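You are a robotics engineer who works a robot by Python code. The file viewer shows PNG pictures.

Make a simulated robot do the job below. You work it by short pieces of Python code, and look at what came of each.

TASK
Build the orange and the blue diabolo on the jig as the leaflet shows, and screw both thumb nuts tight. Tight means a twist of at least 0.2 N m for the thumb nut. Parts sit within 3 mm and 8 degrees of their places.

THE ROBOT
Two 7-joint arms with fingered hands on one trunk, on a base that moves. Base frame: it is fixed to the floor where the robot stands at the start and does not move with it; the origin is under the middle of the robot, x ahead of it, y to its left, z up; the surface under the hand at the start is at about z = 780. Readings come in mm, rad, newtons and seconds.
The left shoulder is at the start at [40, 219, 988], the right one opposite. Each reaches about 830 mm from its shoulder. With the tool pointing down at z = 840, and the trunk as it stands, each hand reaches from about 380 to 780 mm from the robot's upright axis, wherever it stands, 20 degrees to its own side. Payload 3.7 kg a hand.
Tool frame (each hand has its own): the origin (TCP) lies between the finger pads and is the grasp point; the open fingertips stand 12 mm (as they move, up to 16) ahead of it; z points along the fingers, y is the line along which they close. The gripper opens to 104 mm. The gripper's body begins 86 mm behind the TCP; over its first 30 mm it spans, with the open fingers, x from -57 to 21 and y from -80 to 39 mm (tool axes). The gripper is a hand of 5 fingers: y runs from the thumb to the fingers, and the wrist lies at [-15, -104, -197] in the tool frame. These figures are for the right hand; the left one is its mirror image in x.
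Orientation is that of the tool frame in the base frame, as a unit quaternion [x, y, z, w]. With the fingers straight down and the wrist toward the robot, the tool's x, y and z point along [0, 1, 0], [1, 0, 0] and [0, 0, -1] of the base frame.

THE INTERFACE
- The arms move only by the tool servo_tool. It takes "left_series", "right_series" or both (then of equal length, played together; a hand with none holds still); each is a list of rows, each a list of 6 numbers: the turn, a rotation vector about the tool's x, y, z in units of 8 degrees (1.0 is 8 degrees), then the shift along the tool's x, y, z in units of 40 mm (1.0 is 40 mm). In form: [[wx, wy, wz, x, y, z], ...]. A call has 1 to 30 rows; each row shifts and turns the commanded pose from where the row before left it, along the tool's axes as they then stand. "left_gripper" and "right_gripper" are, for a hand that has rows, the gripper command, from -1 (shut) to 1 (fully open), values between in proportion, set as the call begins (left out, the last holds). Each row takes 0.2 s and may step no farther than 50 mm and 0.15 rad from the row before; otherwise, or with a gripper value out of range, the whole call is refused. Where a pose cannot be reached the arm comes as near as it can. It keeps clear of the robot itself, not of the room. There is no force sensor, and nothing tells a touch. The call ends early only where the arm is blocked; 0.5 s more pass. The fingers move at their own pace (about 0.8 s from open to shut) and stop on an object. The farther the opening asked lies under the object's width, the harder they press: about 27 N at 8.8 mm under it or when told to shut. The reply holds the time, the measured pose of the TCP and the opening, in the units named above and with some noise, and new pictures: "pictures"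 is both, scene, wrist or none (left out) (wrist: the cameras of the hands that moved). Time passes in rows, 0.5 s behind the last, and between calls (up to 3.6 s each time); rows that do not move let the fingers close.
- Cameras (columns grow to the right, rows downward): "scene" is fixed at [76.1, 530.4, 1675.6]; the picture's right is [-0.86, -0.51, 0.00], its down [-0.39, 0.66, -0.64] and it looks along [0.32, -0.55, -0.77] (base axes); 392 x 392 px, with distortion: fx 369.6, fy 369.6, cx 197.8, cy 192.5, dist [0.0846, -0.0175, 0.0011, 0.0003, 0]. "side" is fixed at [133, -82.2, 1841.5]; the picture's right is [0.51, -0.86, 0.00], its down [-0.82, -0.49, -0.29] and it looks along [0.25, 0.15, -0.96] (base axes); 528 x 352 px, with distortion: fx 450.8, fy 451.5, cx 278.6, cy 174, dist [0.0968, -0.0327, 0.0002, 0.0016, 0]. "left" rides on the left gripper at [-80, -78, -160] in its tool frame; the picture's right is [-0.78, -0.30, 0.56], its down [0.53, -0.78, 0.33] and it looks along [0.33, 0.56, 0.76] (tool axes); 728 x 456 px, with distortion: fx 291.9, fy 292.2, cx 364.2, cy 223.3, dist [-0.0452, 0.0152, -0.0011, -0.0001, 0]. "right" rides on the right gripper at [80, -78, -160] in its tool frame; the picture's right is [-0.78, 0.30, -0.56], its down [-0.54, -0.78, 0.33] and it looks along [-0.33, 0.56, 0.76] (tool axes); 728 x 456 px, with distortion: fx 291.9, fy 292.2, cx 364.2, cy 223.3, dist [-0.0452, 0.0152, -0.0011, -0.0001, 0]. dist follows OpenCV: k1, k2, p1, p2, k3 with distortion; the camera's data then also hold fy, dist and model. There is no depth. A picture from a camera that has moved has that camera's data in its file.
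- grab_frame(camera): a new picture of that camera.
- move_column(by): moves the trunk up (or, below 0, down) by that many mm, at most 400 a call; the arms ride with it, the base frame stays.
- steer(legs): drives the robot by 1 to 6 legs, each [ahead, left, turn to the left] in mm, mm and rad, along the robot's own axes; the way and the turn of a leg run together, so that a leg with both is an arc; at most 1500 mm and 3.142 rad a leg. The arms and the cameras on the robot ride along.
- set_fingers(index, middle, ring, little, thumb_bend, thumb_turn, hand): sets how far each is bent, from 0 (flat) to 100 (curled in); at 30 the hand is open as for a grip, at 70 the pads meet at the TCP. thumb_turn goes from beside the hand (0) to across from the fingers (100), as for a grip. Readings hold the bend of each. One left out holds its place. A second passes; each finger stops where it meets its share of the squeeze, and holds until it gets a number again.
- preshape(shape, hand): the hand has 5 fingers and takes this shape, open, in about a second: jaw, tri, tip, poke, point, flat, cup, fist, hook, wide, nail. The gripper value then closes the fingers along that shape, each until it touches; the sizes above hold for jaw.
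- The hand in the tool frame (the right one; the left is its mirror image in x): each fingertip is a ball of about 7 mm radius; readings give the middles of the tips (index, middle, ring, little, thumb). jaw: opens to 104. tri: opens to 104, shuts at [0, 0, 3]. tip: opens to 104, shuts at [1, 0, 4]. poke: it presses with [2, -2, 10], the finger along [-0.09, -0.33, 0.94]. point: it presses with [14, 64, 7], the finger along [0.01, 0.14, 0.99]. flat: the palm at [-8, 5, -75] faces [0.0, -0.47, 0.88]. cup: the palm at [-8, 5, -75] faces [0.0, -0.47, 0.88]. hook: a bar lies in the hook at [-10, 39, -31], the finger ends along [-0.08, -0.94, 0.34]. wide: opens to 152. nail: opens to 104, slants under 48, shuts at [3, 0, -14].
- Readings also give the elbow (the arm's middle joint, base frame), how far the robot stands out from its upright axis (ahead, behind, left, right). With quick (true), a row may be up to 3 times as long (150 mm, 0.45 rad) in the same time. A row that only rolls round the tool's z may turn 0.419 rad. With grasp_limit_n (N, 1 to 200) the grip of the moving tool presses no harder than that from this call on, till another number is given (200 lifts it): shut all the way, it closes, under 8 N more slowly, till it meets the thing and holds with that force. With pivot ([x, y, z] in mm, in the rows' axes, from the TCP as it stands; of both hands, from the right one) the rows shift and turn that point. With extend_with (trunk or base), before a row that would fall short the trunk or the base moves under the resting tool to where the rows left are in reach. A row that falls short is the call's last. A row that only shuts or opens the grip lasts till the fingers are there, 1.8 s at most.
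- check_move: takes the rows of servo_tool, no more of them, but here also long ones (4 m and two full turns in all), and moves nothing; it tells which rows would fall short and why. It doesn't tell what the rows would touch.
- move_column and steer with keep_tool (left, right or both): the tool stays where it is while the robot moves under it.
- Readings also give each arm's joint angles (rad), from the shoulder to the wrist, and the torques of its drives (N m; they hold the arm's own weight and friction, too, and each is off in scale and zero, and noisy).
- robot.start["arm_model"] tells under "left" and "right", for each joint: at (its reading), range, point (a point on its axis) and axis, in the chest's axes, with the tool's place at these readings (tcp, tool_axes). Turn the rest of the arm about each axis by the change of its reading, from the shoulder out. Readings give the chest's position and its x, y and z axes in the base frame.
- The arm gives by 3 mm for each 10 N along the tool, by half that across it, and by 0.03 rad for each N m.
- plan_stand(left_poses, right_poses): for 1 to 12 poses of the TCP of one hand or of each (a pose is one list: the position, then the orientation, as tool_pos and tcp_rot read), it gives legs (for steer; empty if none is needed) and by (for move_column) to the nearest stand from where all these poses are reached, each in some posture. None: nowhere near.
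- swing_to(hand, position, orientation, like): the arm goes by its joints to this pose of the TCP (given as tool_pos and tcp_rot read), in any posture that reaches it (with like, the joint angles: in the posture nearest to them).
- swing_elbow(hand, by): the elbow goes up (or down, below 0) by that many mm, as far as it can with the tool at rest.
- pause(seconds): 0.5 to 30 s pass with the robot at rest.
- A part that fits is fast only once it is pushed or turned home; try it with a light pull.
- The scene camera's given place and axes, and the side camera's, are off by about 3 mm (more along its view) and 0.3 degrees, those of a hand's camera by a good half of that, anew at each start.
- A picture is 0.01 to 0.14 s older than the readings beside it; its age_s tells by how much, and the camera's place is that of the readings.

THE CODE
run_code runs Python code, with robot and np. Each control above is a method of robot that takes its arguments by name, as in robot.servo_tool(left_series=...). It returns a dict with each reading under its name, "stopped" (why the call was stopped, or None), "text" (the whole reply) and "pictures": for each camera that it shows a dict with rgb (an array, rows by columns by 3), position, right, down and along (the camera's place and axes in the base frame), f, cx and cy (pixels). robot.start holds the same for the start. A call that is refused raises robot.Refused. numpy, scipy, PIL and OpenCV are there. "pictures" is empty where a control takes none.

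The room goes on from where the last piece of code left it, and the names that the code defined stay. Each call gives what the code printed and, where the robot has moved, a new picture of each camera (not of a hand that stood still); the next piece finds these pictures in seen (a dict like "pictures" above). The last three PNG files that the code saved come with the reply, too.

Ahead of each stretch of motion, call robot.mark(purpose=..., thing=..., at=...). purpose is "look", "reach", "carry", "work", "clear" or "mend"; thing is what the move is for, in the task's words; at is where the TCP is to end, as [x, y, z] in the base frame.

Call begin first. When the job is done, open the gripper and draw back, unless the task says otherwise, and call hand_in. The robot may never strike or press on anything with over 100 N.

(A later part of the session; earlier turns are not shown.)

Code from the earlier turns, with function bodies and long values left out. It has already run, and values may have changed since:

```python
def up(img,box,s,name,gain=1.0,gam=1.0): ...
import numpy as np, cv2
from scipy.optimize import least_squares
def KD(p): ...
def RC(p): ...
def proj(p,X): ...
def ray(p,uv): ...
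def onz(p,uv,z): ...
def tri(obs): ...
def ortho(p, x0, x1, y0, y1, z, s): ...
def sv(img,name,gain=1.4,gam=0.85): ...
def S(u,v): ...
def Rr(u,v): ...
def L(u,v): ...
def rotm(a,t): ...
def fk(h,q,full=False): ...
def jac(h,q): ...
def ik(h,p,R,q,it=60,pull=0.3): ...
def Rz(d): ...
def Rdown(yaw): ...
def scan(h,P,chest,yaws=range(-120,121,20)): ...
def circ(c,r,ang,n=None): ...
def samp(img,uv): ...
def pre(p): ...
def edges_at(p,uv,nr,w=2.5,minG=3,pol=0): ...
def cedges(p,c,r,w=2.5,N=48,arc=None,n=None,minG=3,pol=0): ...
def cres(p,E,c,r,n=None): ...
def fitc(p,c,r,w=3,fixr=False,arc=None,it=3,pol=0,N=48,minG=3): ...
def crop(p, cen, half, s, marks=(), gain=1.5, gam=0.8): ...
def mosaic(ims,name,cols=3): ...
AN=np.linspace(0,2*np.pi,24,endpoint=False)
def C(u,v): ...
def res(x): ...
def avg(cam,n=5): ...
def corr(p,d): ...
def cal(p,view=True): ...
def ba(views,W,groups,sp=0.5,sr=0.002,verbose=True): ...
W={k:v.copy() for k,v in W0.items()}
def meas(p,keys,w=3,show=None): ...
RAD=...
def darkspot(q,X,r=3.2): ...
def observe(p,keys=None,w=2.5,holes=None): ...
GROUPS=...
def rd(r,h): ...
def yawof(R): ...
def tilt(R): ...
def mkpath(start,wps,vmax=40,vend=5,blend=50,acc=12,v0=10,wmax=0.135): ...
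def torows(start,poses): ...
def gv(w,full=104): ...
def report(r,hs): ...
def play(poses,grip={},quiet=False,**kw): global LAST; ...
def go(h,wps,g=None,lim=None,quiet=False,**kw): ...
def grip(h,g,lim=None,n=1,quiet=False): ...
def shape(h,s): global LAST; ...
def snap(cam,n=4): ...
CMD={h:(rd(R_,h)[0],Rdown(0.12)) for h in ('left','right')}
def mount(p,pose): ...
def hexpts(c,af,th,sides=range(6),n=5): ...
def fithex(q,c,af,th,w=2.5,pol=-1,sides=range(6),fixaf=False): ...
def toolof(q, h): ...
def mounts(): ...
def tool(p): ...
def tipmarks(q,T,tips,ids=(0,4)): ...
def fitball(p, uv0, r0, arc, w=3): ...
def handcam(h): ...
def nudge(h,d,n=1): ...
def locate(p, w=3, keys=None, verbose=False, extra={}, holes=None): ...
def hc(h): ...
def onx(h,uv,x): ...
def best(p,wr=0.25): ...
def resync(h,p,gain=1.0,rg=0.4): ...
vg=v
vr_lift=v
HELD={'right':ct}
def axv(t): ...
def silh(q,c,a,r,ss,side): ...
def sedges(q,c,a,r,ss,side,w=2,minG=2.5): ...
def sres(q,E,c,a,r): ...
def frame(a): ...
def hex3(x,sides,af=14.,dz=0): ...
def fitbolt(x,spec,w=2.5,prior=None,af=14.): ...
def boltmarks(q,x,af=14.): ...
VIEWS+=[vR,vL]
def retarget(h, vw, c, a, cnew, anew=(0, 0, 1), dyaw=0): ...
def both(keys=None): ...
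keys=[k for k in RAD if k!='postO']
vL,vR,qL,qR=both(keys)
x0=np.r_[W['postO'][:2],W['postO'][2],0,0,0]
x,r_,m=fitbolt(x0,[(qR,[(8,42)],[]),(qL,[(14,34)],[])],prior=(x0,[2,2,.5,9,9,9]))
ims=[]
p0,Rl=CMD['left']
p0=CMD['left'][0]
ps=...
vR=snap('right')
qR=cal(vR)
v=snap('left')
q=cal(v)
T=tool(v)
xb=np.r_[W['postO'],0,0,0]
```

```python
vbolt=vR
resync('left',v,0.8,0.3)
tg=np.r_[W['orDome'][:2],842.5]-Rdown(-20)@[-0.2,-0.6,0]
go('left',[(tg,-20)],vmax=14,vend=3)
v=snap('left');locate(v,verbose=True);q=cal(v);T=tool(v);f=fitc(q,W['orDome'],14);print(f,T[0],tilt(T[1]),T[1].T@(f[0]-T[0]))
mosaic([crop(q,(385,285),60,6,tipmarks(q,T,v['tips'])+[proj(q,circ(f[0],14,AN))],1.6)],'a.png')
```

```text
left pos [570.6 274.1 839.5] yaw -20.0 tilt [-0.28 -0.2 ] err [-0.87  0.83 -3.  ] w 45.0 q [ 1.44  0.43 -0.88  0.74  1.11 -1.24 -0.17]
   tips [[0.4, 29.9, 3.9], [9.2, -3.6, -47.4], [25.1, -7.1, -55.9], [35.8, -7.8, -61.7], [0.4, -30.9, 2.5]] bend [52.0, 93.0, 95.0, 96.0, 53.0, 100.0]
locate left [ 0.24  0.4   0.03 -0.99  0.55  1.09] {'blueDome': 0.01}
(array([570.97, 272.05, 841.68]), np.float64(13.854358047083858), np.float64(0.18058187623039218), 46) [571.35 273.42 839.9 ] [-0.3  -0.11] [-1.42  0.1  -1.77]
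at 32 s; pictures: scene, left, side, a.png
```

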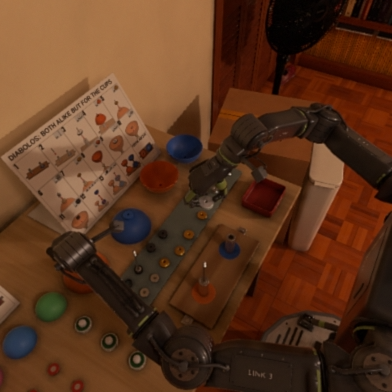

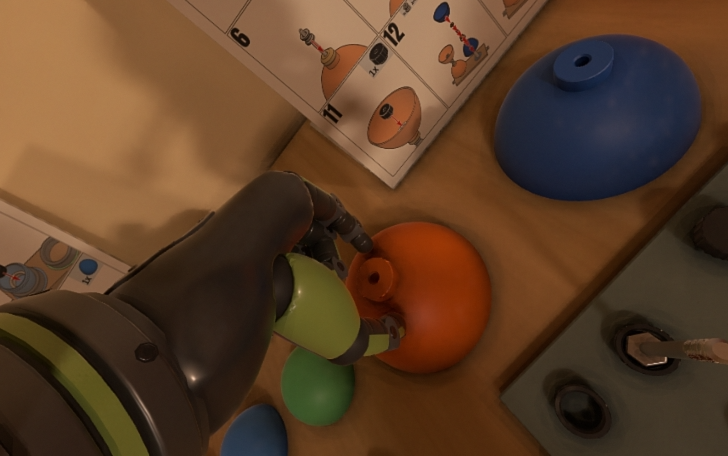

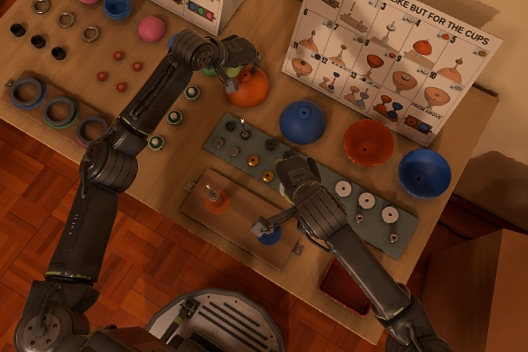

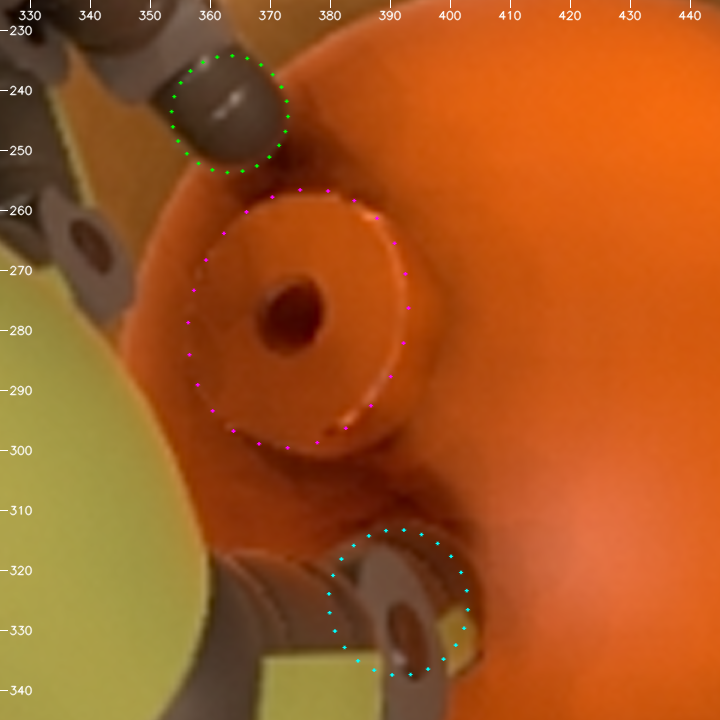

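```python
d=CMD['left'][1]@np.array([-1.3,0.6,-1.5])
play({'left':nudge('left',d)*4},{'left':-1},grasp_limit_n=10)
v=snap('left');locate(v,keys=['blueDome'],verbose=True);q=cal(v);T=tool(v);f=fitc(q,W['orDome'],14,arc=(180,330));print(f,T[0],tilt(T[1]),T[1].T@(f[0]-T[0]))
uv=darkspot(q,W['orDome']);print(uv,onz(q,uv,W['orDome'][2]))
mosaic([crop(q,(405,295),90,5,tipmarks(q,T,v['tips'])+[proj(q,circ(f[0],14,AN)),proj(q,circ(np.r_[f[0][:2],781.5],59.8,AN))],1.6)],'a.png')
vg=v
```

```text
left pos [571.3 271.8 843.3] yaw -20.0 tilt [-0.12 -0.23] err [-0.29 -0.04 -0.7 ] w 21.8 q [ 1.44  0.43 -0.88  0.74  1.11 -1.25 -0.17]
   tips [[0.0, 16.2, 4.4], [9.6, -4.2, -47.9], [25.1, -7.1, -55.9], [35.8, -7.8, -61.7], [0.0, -21.8, 2.9]] bend [62.0, 93.0, 95.0, 96.0, 60.0, 100.0]
locate left [-0.04  0.25  0.17 -0.88 -0.43  0.41] {'blueDome': 0.01}
(array([569.7 , 272.2 , 841.68]), np.float64(12.480280226624334), np.float64(0.2976400358535056), 48) [570.99 271.07 843.53] [-0.18  0.03] [ 0.63 -1.59  1.86]
[373.34 284.43] [569.74 274.11 841.68]
at 33 s; pictures: scene, left, side, a.png
```

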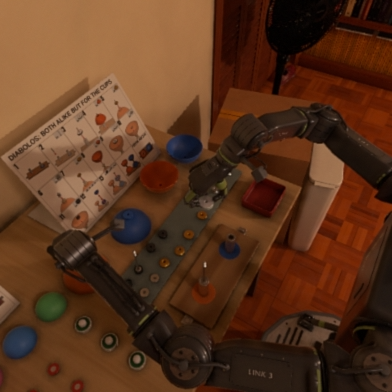

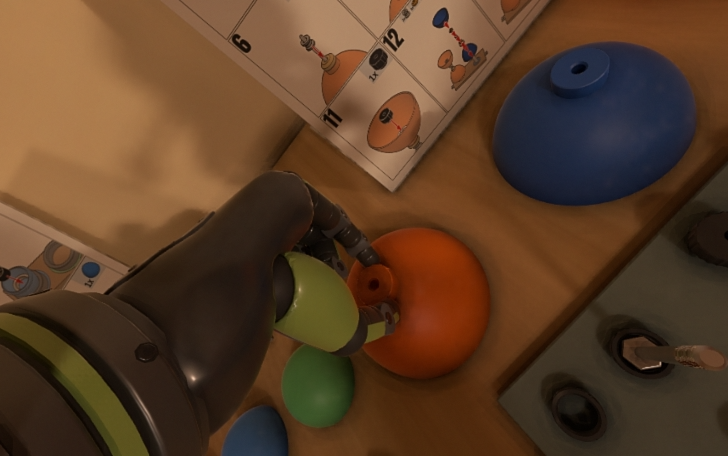

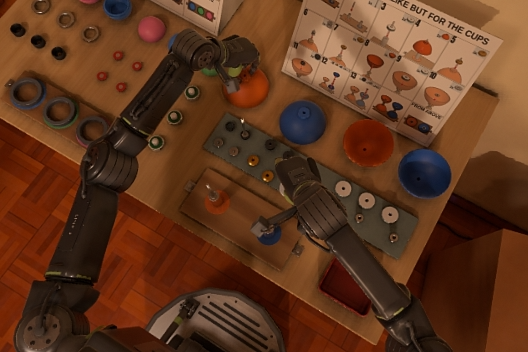

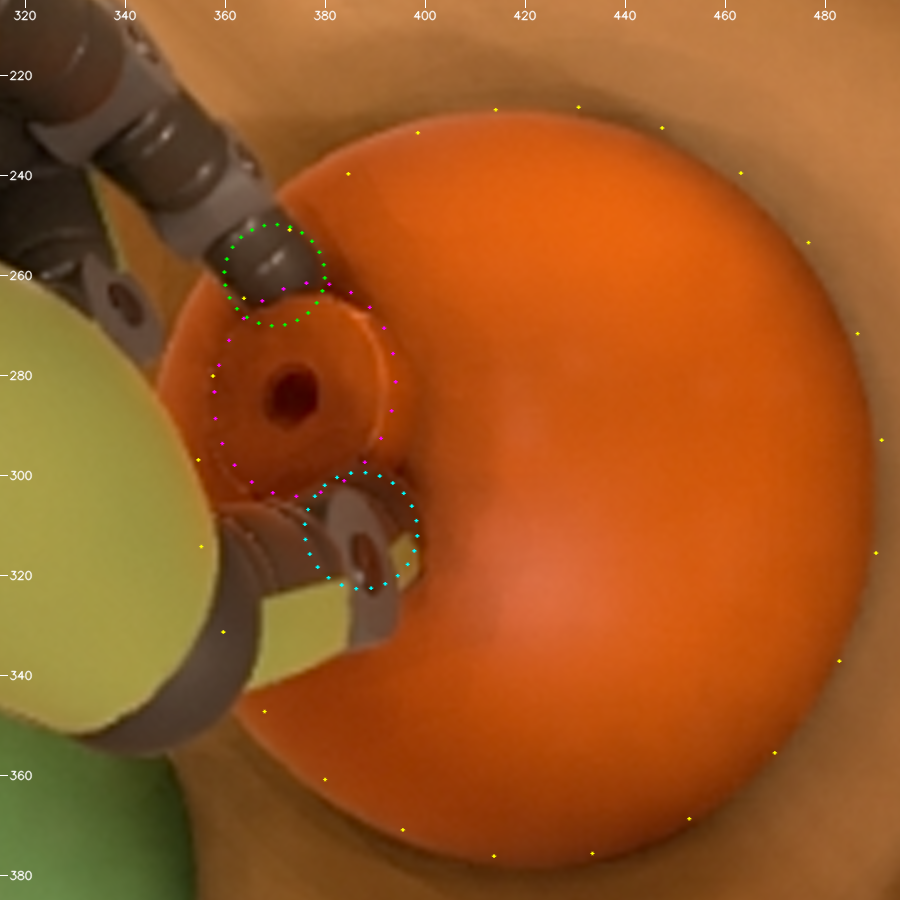

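```python
robot.mark(purpose='carry',thing='orange cup toward the orange post',at=[400,300,985])
Tg=tool(vg);HELD['left']=Tg[1].T@(np.r_[569.74,274.11,841.68]-Tg[0]);del RAD['orDome']
p0,Rl=CMD['left']
play({'left':[(p0+[0,0,z],Rl) for z in (3,9,17,25,31,34)]})
v=snap('left');locate(v,keys=['blueDome'],verbose=True);q=cal(v);T=tool(v);c=T[0]+T[1]@HELD['left']
mosaic([crop(q,(405,295),90,5,tipmarks(q,T,v['tips'])+[proj(q,circ(c,14,AN)),proj(q,circ(c-[0,0,60.2],59.8,AN))],1.6)],'a.png')
```

```text
left pos [573.1 271.2 877.6] yaw -20.0 tilt [-0.28 -0.2 ] err [ 1.51 -0.64 -0.4 ] w 20.5 q [ 1.51  0.4  -0.87  0.67  1.11 -1.29 -0.19]
   tips [[0.0, 16.2, 4.4], [7.5, -1.6, -59.5], [24.6, -5.2, -64.5], [36.7, -6.5, -70.5], [0.2, -19.8, 3.0]] bend [63.0, 100.0, 100.0, 100.0, 61.0, 100.0]
at 35 s; pictures: scene, left, side, a.png
```

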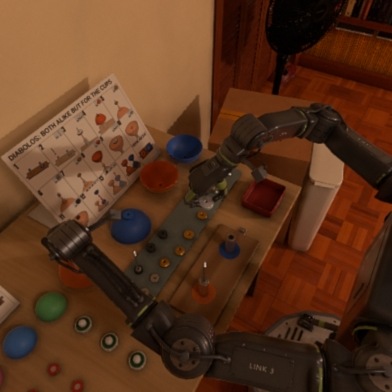

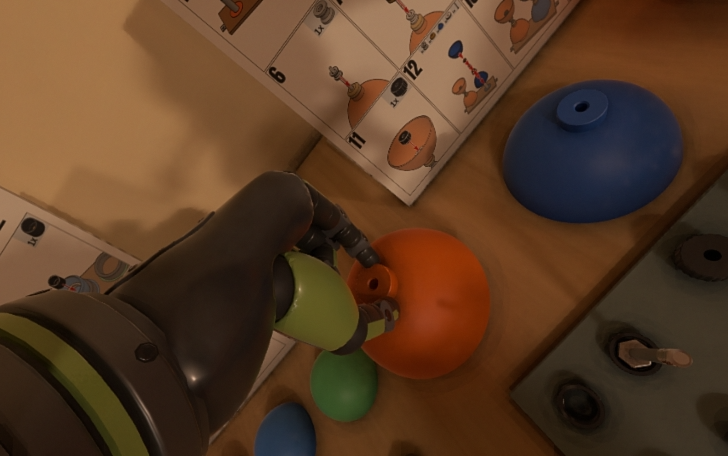

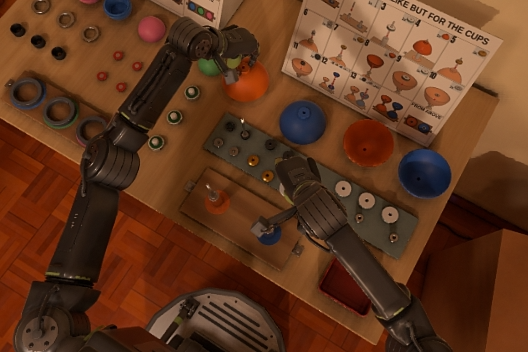

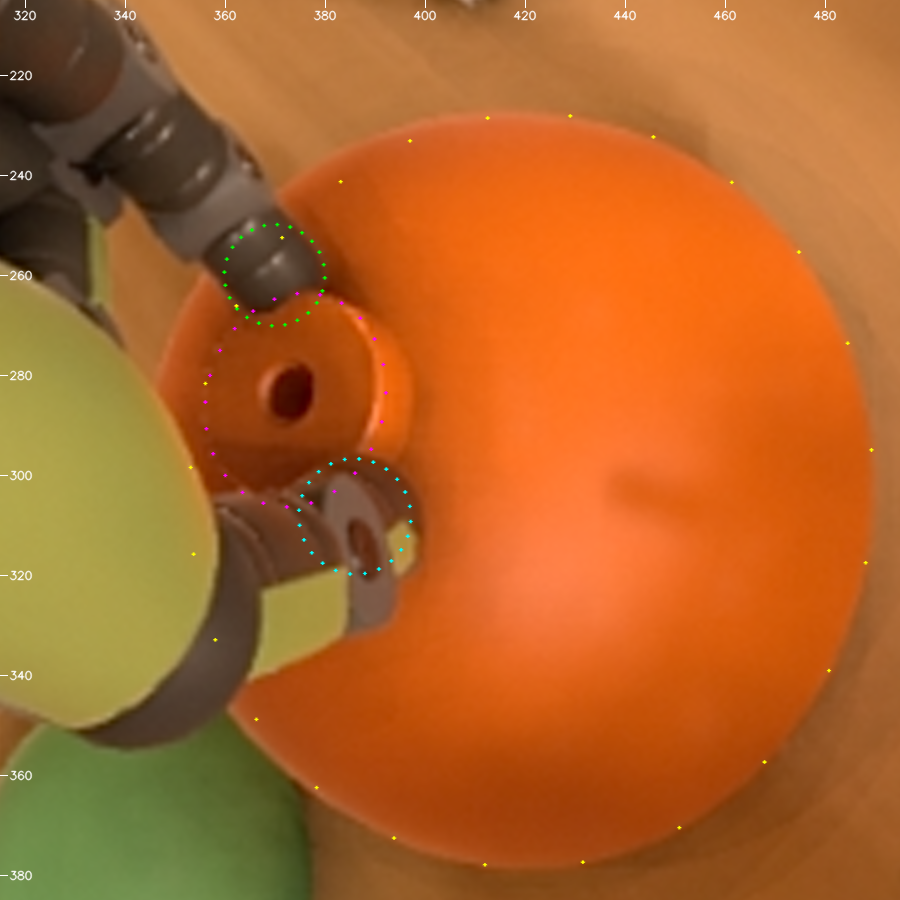

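```python
q=cal(vbolt);x,r_,m=fitbolt(np.r_[W['postO'],0,0,0],[(q,[(8,66)],[])],prior=(np.r_[W['postO'],0,0,0],[.2,.2,.1,.3,.3,9]));print(x,r_,m)
for s_ in (90,91,92,93,94): print(s_,proj(q,x[:3]+s_*axv(x[3:5])))
Tr=tool(vR);print(Tr[0],CMD['right'][0])
resync('right',vR,0.8,0.5);resync('left',v,0.7,0.3)
TIPZ=W['postO'][2]+92.5
tg=np.r_[W['postO'][:2],TIPZ+7+8]-Rdown(50)@[1.3,0.5,-12.5]
pl=mkpath(CMD['left'],[([565,275,975],-25,60),([405,300,990],-60)],vmax=32)
pr=mkpath(CMD['right'],[([345,35,985],50,30),(tg+[0,0,35],50,20),(tg,50)],vmax=26,vend=3)
print(len(pl),len(pr),robot.check_move(left_series=torows(CMD['left'],pl))['text'],robot.check_move(right_series=torows(CMD['right'],pr))['text'])
robot.mark(purpose='carry',thing='white disc onto the orange bolt',at=[272,170,920])
play({'left':pl,'right':pr})
vL,vR,qL,qR=both(keys:=[k for k in RAD if k!='postO']);print(list(vL['obs']),list(vR['obs']))
T=tool(vR);c=T[0]+T[1]@[1.3,0.5,-12.5]
mosaic([crop(q,proj(q,c-[0,0,25])[0],70,6,boltmarks(q,x)+[proj(q,circ(c,19,AN))],2) for q in (qR,qL)],'a.png')
```

```text
[272.43 170.43 853.99  -0.09   0.05  -0.  ] 2.7395570258602953 0.15820487319247672
90 [[189.    52.32]]
91 [[189.17  50.99]]
92 [[189.35  49.66]]
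93 [[189.52  48.31]]
94 [[189.7   46.95]]
[352.74  22.52 936.92] [352.  22. 935.]
10 11 every row is in reach
left fingertips at the last pose, as now bent (base frame): [[412.0, 286.0, 987.0], [410.0, 305.0, 1050.0], [423.0, 316.0, 1056.0], [433.0, 323.0, 1061.0], [394.0, 317.0, 988.0]] every row is in reach
right fingertips at the last pose, as now bent (base frame): [[286.0, 188.0, 960.0], [278.0, 161.0, 1004.0], [289.0, 149.0, 1011.0], [298.0, 141.0, 1016.0], [256.0, 152.0, 962.0]]
left pos [403.2 298.9 991. ] yaw -60.1 tilt [-0.03  0.11] err [-1.8 -1.1  1. ] w 20.5 q [ 1.52  0.72 -0.67  1.2   1.56 -1.82 -0.54]
   tips [[0.0, 16.2, 4.4], [7.5, -1.6, -59.5], [24.6, -5.2, -64.5], [36.7, -6.5, -70.5], [-1.3, -19.8, 2.3]] bend [63.0, 100.0, 100.0, 100.0, 61.0, 100.0]
right pos [272.1 168.5 947.4] yaw 50.0 tilt [-0.14  0.29] err [-0.72 -0.73 -1.59] w 31.1 q [ 1.77  0.07 -1.28  1.63 -1.77  1.37 -2.41]
   tips [[1.8, 22.5, -14.3], [-8.8, -3.4, -56.6], [-25.1, -4.8, -64.6], [-37.6, -5.8, -69.2], [2.0, -24.3, -13.7]] bend [70.0, 99.0, 100.0, 100.0, 50.0, 100.0]
['w2', 'w3', 'w4', 'cf2', 'sw2', 'ringO', 'blueDome', 'cd2', 'nut1', 'nut2'] ['sw1', 'ringO']
at 38 s; pictures: scene, right, left, side, a.png
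```

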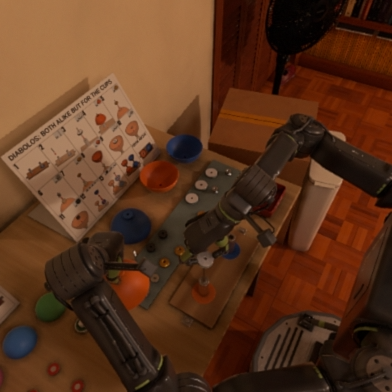

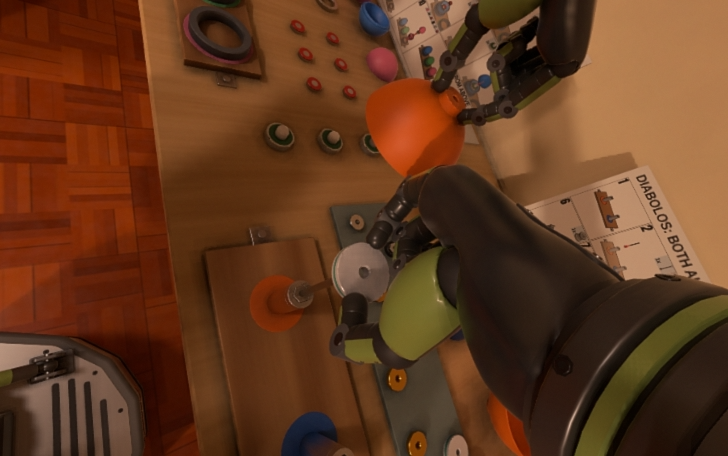

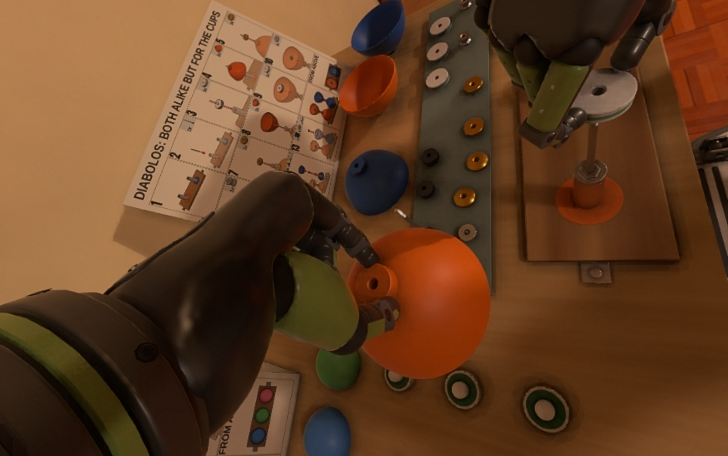

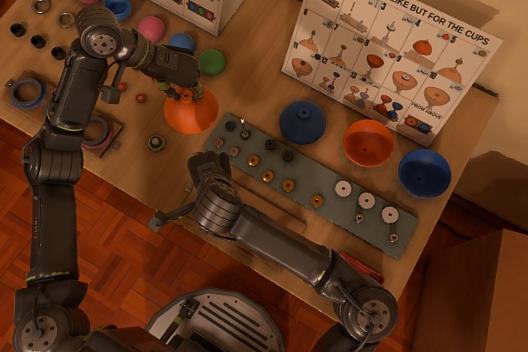

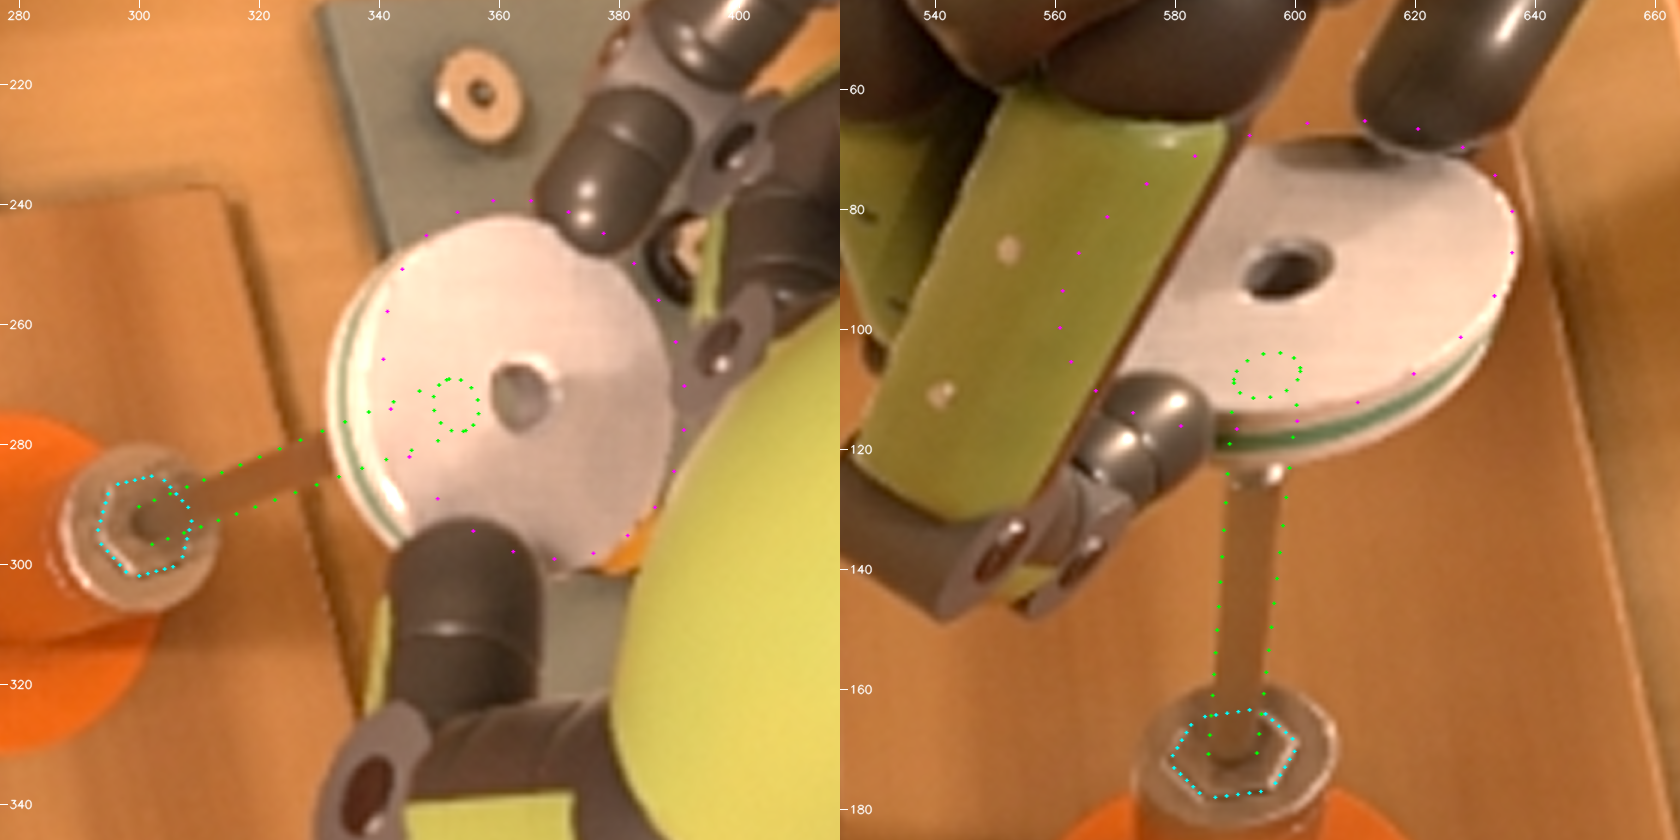

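```python
lib8='''
def fitpart(x,qs,circles,w=3,prior=None,N=60,mask=None,fs=.2,wend=1.3,its=4):
    # x: centre(3), tilt(2); circles: (dz,r,which,pol[,view indices]); which: far/near/all or (lo,hi) degrees from the camera's azimuth
    x=np.array(x,float)
    for it in range(its):
        Es=[];a=axv(x[3:5])
        for vi,q in enumerate(qs):
            d=q['position']-x[:3];d=d-a*(d@a);az=np.degrees(np.arctan2(d[1],d[0]))
            for cc in circles:
                if len(cc)>4 and vi not in cc[4]: continue
                dz,r,wh,pol=cc[:4]
                lo,hi={'far':(100,260),'near':(-75,75),'all':(0,354)}[wh] if isinstance(wh,str) else wh
                n=max(8,int(N*(hi-lo)/360*min(1.5,max(.4,r/14))))
                E=cedges(q,x[:3]+a*dz,r,w if it==0 else (w+wend)/2 if it==1 else wend,n,(az+lo,az+hi),a,3,pol)
                if mask is not None and len(E[0]):
                    ok=mask(q,E[0],E[2],cc);E=tuple(e[ok] for e in E)
                Es.append((q,E,dz,r,vi))
        def f(y):
            a=axv(y[3:5]);o=[cres(q,E,y[:3]+a*dz,r,a) for q,E,dz,r,vi in Es]
            if prior is not None: o.append((y-prior[0])/np.array(prior[1])*0.3)
            return np.concatenate(o)
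        o=least_squares(f,x,loss='cauchy',f_scale=fs if it>1 else .6);x=o.x
    a=axv(x[3:5])
    info=[(vi,dz,r,len(E[0]),float(np.round(np.median(cres(q,E,x[:3]+a*dz,r,a)),2)),float(np.round(np.median(abs(cres(q,E,x[:3]+a*dz,r,a))),2))) for q,E,dz,r,vi in Es if len(E[0])]
    return x,info
def pmarks(q,x,circles,n=24):
    a=axv(x[3:5]);return [proj(q,circ(x[:3]+a*c[0],c[1],np.linspace(0,2*np.pi,n if c[1]>6 else 10,endpoint=False),a)) for c in circles]
'''
open('lib8.py','w').write(lib8); exec(lib8)
# shape of the white disc from pictures where it lies flat
DISC=[(0,18.9,'far',-1),(-8,19,'near',-1),(0,4.2,'all',1)]
for p in (VIEWS[6],VIEWS[7],VIEWS[9]):
    q=cal(p)
    for dz,r,arc in [(0,19,'far'),(-8,19,'near'),(0,4.2,'all')]:
        print(fitpart(np.r_[W['w1'],0,0],[q],[(dz,r,arc,-1 if r>6 else 1)],w=1.5,prior=(np.r_[W['w1'],0,0],[.001]*5))[1],end=' ')
    print()
Xh,e=tri([(qR,np.array([364.2,271.7])),(qL,np.array([599.,90.]))]);print(Xh,e)
xd,info=fitpart(np.r_[Xh,0,0],[qR,qL],DISC,w=2.5);print(xd,info)
xb,r_,m=fitbolt(x,[(qR,[(10,50)],[]),(qL,[(16,64)],[])],prior=(x,[2,2,.1,2,2,9]));print(xb,r_,m)
mosaic([crop(q,proj(q,xd[:3])[0],45,9,pmarks(q,xd,DISC),1.5) for q in (qR,qL)],'a.png')
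```

```text
[(0, 0, 19, 36, -0.0, 0.1)] [(0, -8, 19, 20, -0.2, 0.2)] [(0, 0, 4.2, 22, 0.25, 0.4)] 
[(0, 0, 19, 36, 0.1, 0.1)] [(0, -8, 19, 27, -0.1, 0.1)] [(0, 0, 4.2, 16, 0.15, 0.35)] 
[(0, 0, 19, 36, -0.1, 0.1)] [(0, -8, 19, 24, -0.1, 0.2)] [(0, 0, 4.2, 23, 0.5, 0.5)] 
[270.86 168.82 958.82] [-0.21 -0.09 -0.16 -0.16]
[271.11 168.63 958.45  -5.96  -5.25] [(0, 0, 18.9, 33, -0.01, 0.12), (0, -8, 19, 26, -0.1, 0.11), (0, 0, 4.2, 14, 0.22, 0.22), (1, 0, 18.9, 19, 0.08, 0.31), (1, -8, 19, 22, -0.04, 0.21), (1, 0, 4.2, 16, 0.15, 0.3)]
[272.53 170.72 853.99   0.17   0.14  -0.  ] 2.7499924048105675 0.09861274034225939
at 38 s; pictures: a.png
```

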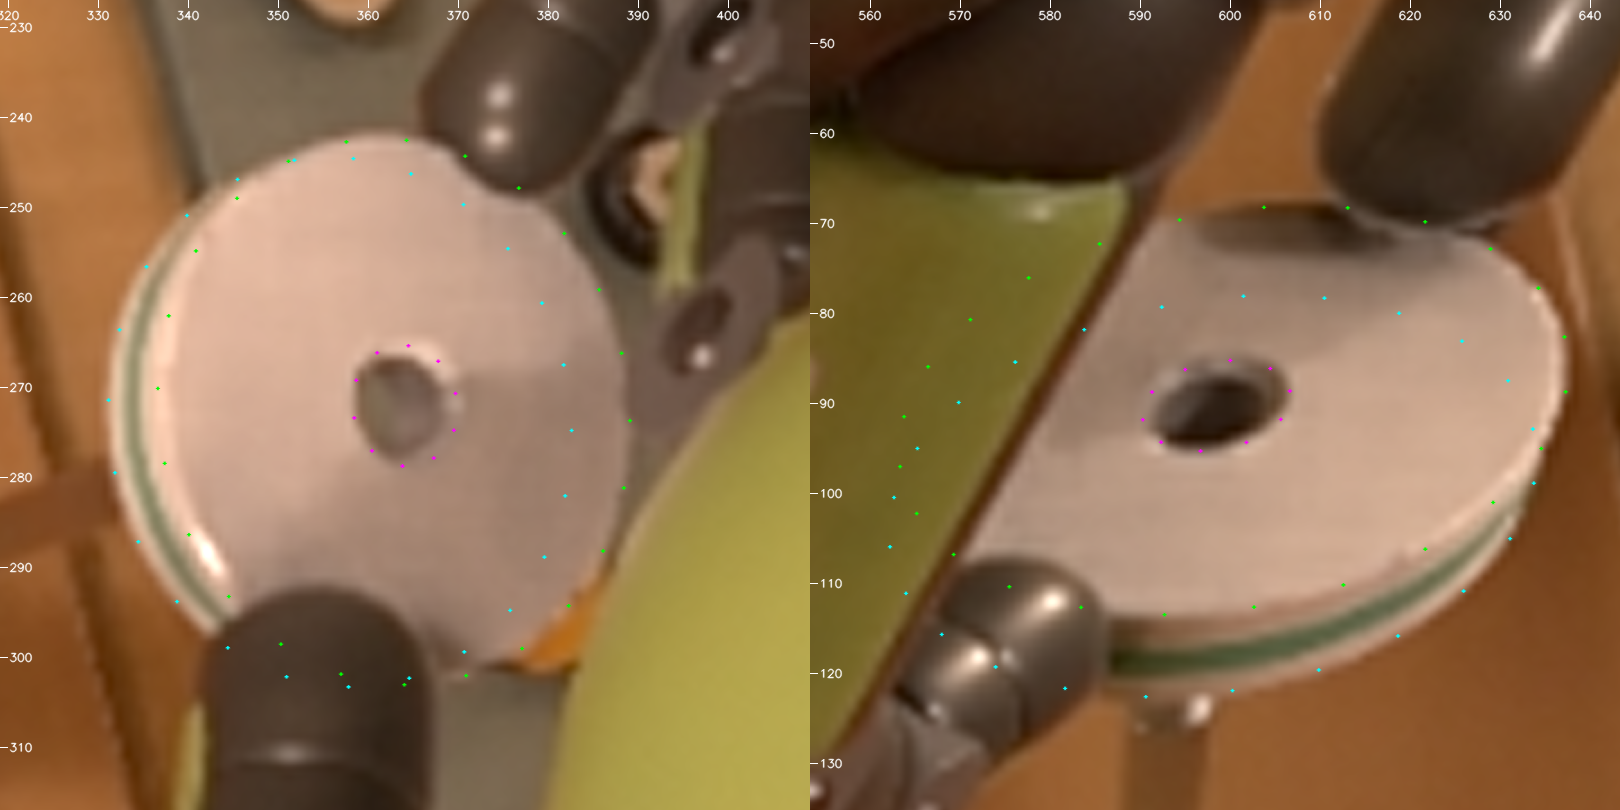

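```python
def tipof(xb): return xb[:3]+92.5*axv(xb[3:5])
a=axv(xd[3:5]);cb=xd[:3]-8*a;tp=tipof(xb)
p1,R1=retarget('right',vR,cb,a,tp+[0,0,2.8])
play({'right':mkpath(CMD['right'],[(p1,R1)],vmax=20,v0=10,vend=10)})
vL,vR,qL,qR=both(keys)
x0=np.r_[tp+[0,0,10.8],0,0]
xd,info=fitpart(x0,[qR,qL],DISC,w=3.5);print(xd,info)
xb,r_,m=fitbolt(xb,[(qR,[(10,50)],[]),(qL,[(16,60)],[])],prior=(xb,[2,2,.1,2,2,9]));print(xb,r_,m)
print('bottom',xd[:3]-8*axv(xd[3:5]),'tip',tipof(xb))
mosaic([crop(q,proj(q,xd[:3])[0],45,7,pmarks(q,xd,DISC),1.5) for q in (qR,qL)],'a.png')
```

```text
right pos [273.9 171.9 946.6] yaw 50.1 tilt [-5.99 -5.12] err [ 0.44  1.29 -1.07] w 31.1 q [ 1.8  -0.01 -1.28  1.47 -1.66  1.46 -2.5 ]
   tips [[1.8, 22.5, -14.3], [-8.8, -3.4, -56.6], [-25.1, -4.8, -64.6], [-37.6, -5.8, -69.2], [2.0, -24.3, -13.7]] bend [70.0, 99.0, 100.0, 100.0, 50.0, 100.0]
[272.88 171.25 957.25  -0.25   1.62] [(0, 0, 18.9, 31, 0.08, 0.18), (0, -8, 19, 24, 0.02, 0.1), (0, 0, 4.2, 16, 0.46, 0.46), (1, 0, 18.9, 14, 0.11, 0.16), (1, -8, 19, 23, -0.11, 0.12), (1, 0, 4.2, 17, 0.36, 0.47)]
[272.38 169.94 853.99   0.13   0.66  -0.  ] 2.8515764516681315 0.1632482059546837
bottom [272.91 171.03 949.26] tip [272.59 171.   946.49]
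at 39 s; pictures: scene, right, side, a.png
```

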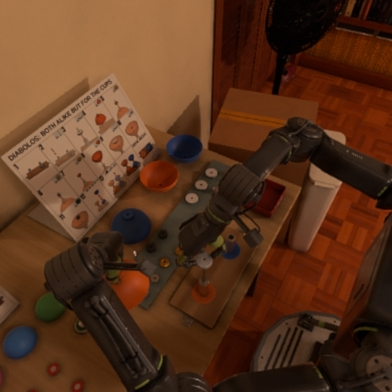

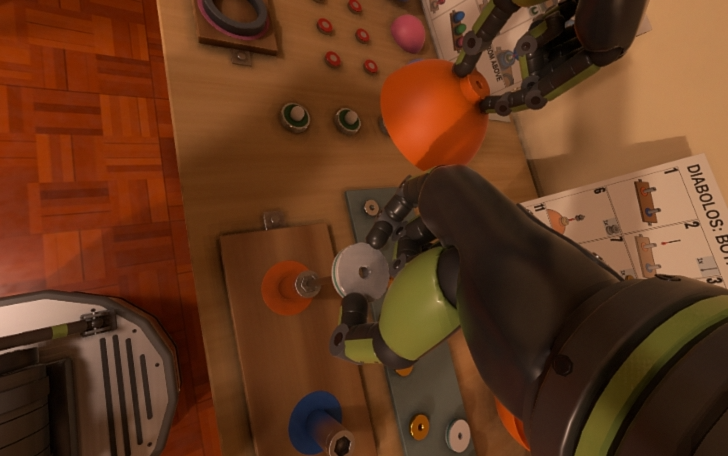

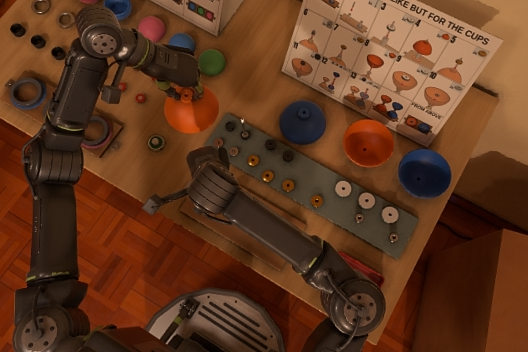

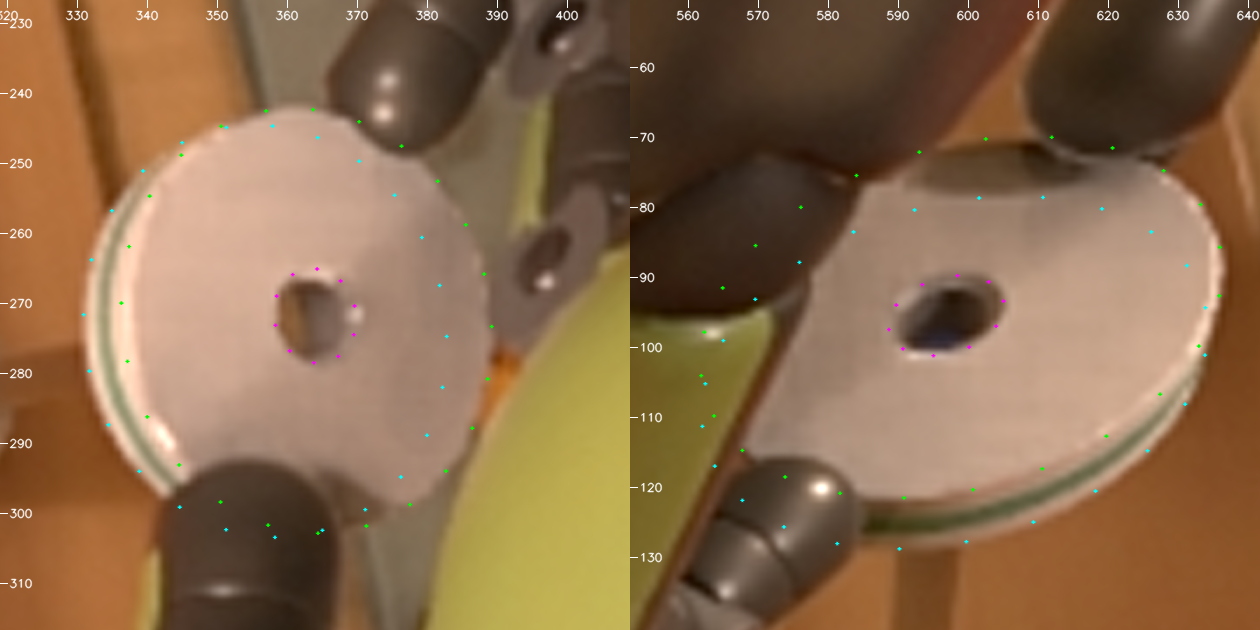

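```python
p0,Rr_=CMD['right']
play({'right':[(p0+[-.3,-.1,-z],Rr_) for z in (2,4.5,7,10,13,16)]})
vL,vR,qL,qR=both(keys)
xd,info=fitpart(np.r_[xd[:3]-[0,0,15],0,0],[qR,qL],DISC[:2],w=3.5);print(xd,info)
mosaic([crop(q,proj(q,xd[:3])[0],45,7,pmarks(q,xd,DISC[:2]),1.5) for q in (qR,qL)],'a.png')
```

```text
right pos [274.2 170.5 929.6] yaw 50.0 tilt [-6.   -5.11] err [ 1.04 -0.01 -2.07] w 31.2 q [ 1.77  0.01 -1.3   1.5  -1.69  1.43 -2.48]
   tips [[1.8, 22.5, -14.3], [-8.8, -3.4, -56.6], [-25.1, -4.8, -64.6], [-37.6, -5.8, -69.2], [1.8, -25.1, -15.0]] bend [70.0, 99.0, 100.0, 100.0, 50.0, 100.0]
[273.88 170.74 940.26   1.11   2.24] [(0, 0, 18.9, 31, -0.03, 0.17), (0, -8, 19, 25, 0.02, 0.1), (1, 0, 18.9, 15, 0.01, 0.18), (1, -8, 19, 23, -0.01, 0.11)]
at 40 s; pictures: scene, right, side, a.png
```

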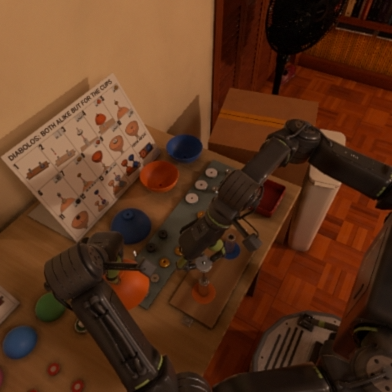

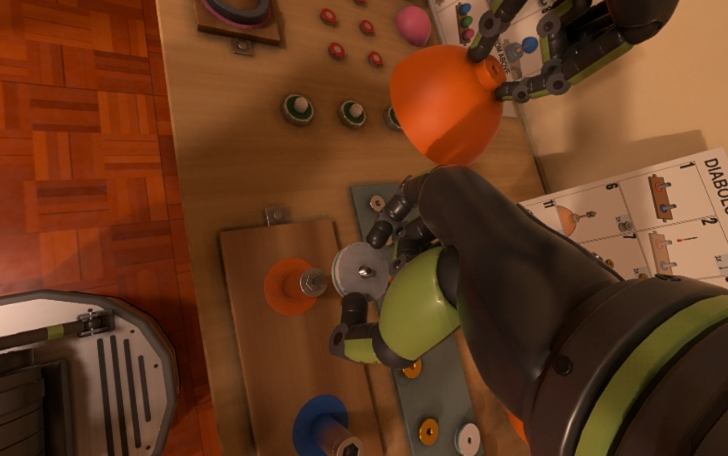

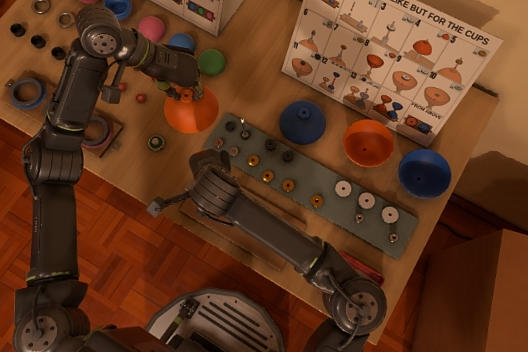

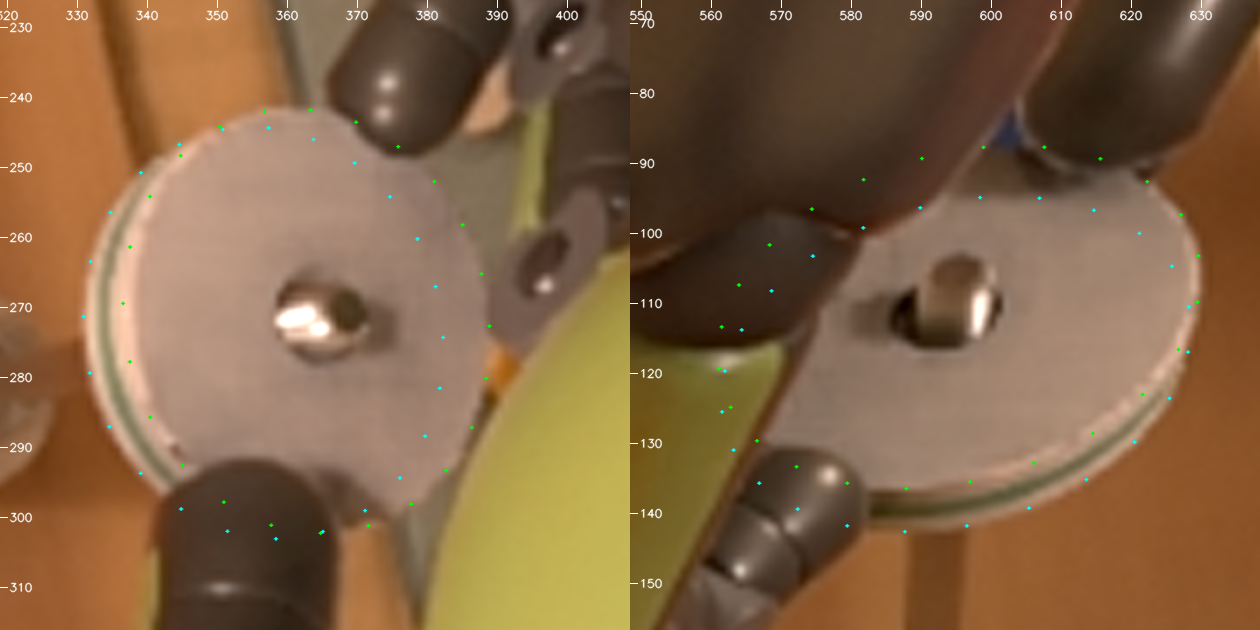

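```python
p0,Rr_=CMD['right'];p1=p0+[-1.0,0,-28]
play({'right':mkpath(CMD['right'],[(p1,Rr_)],vmax=10,v0=5,vend=5)},quiet=True)
robot.mark(purpose='clear',thing='white disc on the orange bolt',at=[352,22,960])
ps=[(p1,Rr_)]*2+mkpath((p1,Rr_),[(p1+[0,0,85],Rr_,25),([352,22,965],50)],vmax=35)
play({'right':ps},{'right':gv(54)})
vL,vR,qL,qR=both(keys);print(list(vL['obs']),list(vR['obs']))
VIEWS+=[vL,vR];sd=ba(VIEWS,W,GROUPS,verbose=0);qL,qR=cal(vL),cal(vR)
xb0=np.r_[W['postO'],0,0,0]
xb,r_,m=fitbolt(xb0,[(qR,[(28,88)],[]),(qL,[(28,88)],[])],prior=(xb0,[1,1,.1,2,2,9]));print(xb,r_,m,tipof(xb),W['postO'])
xd,info=fitpart(np.r_[W['postO']+[0,0,8],0,0],[qR,qL],DISC[:2],w=2.5);print(xd,info)
mosaic([crop(q,proj(q,xb[:3]+[0,0,50])[0],65,6,boltmarks(q,xb)[:1]+pmarks(q,xd,DISC[:2]),1.5) for q in (qR,qL)],'a.png')
```

```text
right pos [352.6  22.  963.3] yaw 50.0 tilt [-0.29 -0.14] err [ 0.6  0.  -1.7] w 53.9 q [ 1.71  0.42 -1.19  1.62 -1.63  1.4  -2.79]
   tips [[0.4, 34.9, -8.7], [-9.0, -4.1, -47.5], [-24.9, -7.0, -56.0], [-36.8, -8.5, -62.0], [-0.2, -34.7, -10.9]] bend [55.0, 93.0, 95.0, 97.0, 38.0, 100.0]
['w2', 'w3', 'cf1', 'cf2', 'sw2', 'ringO', 'ringB', 'blueDome', 'cd2', 'nut1', 'nut2'] ['w3', 'sw1', 'sw2', 'sp1', 'postB', 'ringO', 'ringB', 'cd1', 'cd2', 'nut1', 'nut2']
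[272.73 170.62 853.35  -0.08  -0.61   0.  ] 2.7760842260040133 0.14030014520834577 [272.6  169.63 945.84] [272.48 170.65 853.35]
[272.33 170.84 863.15  -0.49  -1.07] [(0, 0, 18.9, 35, -0.1, 0.11), (0, -8, 19, 33, -0.12, 0.19), (1, 0, 18.9, 33, -0.12, 0.12), (1, -8, 19, 30, -0.52, 0.55)]
at 45 s; pictures: scene, right, side, a.png
```

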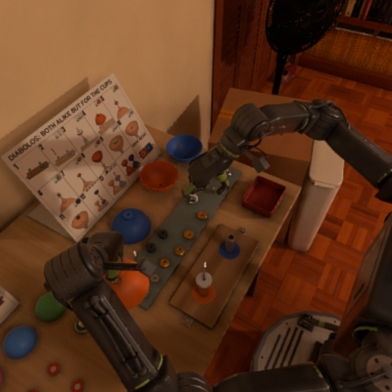

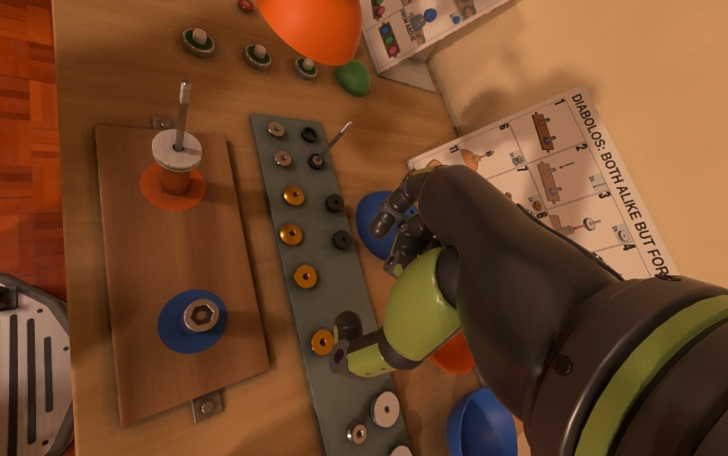

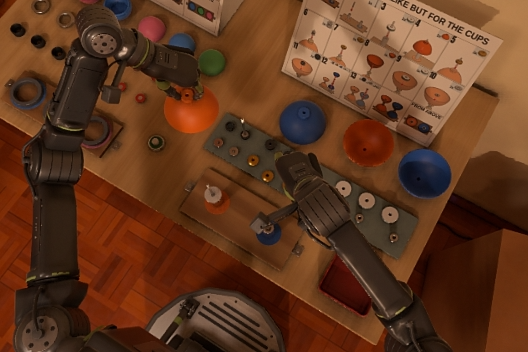

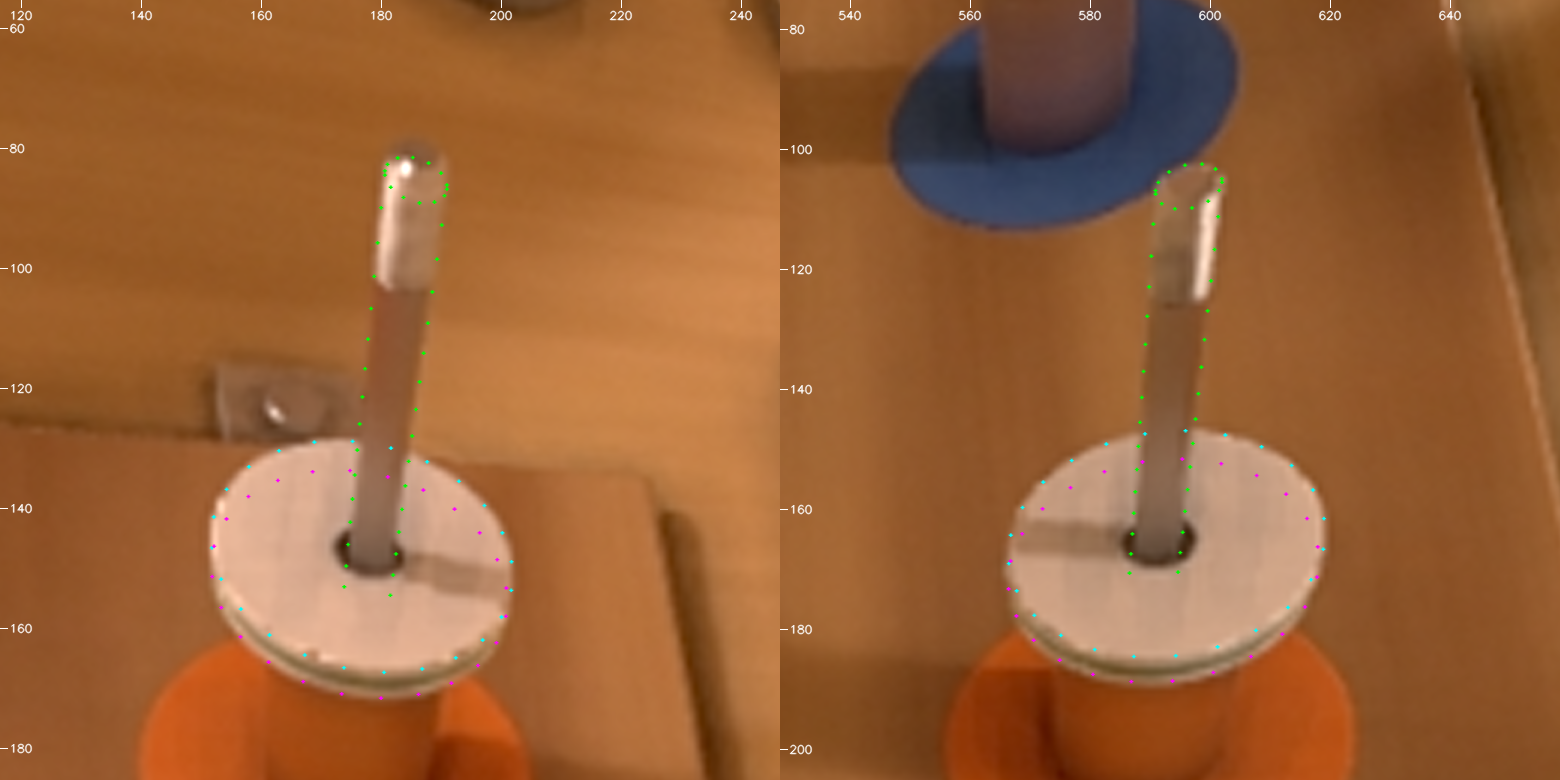

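```python
TIP,e=tri([(qR,np.array([185.2,81.3])),(qL,np.array([596.8,105.3]))]);print('tip',TIP,e)
W['discO']=xd[:3].copy()
# rim of the dome from all hand views
def rimfit(k,z0,arc,views,pol=0):
    c=W[k].copy();r,z=59.8,z0
    for it in range(3):
        Es=[]
        for p in views:
            q=cal(p);d=q['position']-c;az=np.degrees(np.arctan2(d[1],d[0]))
            if (c-q['position'])@q['along']<80: continue
            E=cedges(q,[c[0],c[1],z],r,2,30,(az+arc[0],az+arc[1]),None,4,pol)
            if len(E[0])>8: Es.append((q,E))
        o=least_squares(lambda y:np.concatenate([cres(q,E,[y[0],y[1],y[2]],y[3]) for q,E in Es]),[c[0],c[1],z,r],loss='cauchy',f_scale=.25);c[:2]=o.x[:2];z,r=o.x[2:]
    return o.x,np.median(abs(o.fun)),len(Es)
hv=[p for p in VIEWS if p['cam'] in('left','right')]
print(rimfit('blueDome',781.5,(-70,70),hv),W['blueDome'])
print(rimfit('orUp',841.5,(0,350),hv),W['orUp'])
print(rimfit('blUp',841.5,(0,350),hv),W['blUp'])
TL=tool(vL);c=TL[0]+TL[1]@HELD['left']
DOME=[(-60.2,59.8,(-70,70),0),(0,4.0,'all',1),(0,14,(-50,50),0)]
xc,info=fitpart(np.r_[c,0,0],[qL],DOME,w=2.5,prior=(np.r_[c,0,0],[3,3,.7,5,5]));print(xc,info,TL[1].T@(xc[:3]-TL[0]),HELD['left'])
mosaic([crop(qL,(410,300),90,5,pmarks(qL,xc,DOME),1.3),crop(qR,(320,60),60,7.5,pmarks(qR,xc,DOME),1.3)],'a.png')
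```

```text
tip [272.45 170.87 945.59] [0.22 0.02 0.21 0.02]
(array([559.15,  98.55, 779.77,  59.8 ]), np.float64(0.09978633192011171), 12) [559.03  98.38 841.17]
(array([568.71, -70.84, 841.61,  59.79]), np.float64(0.29462248996492596), 6) [568.43 -70.59 794.36]
(array([ 567.53, -215.27,  841.92,   59.46]), np.float64(0.3548947230046646), 5) [ 566.86 -215.23  794.37]
[411.41 299.47 980.22   6.39  -2.83] [(0, -60.2, 59.8, 35, -0.02, 0.13), (0, 0, 4.0, 23, 0.09, 0.11), (0, 0, 14, 15, -0.0, 0.2)] [6.95 3.57 9.86] [ 2.43 -2.21  1.86]
at 45 s; pictures: a.png
```

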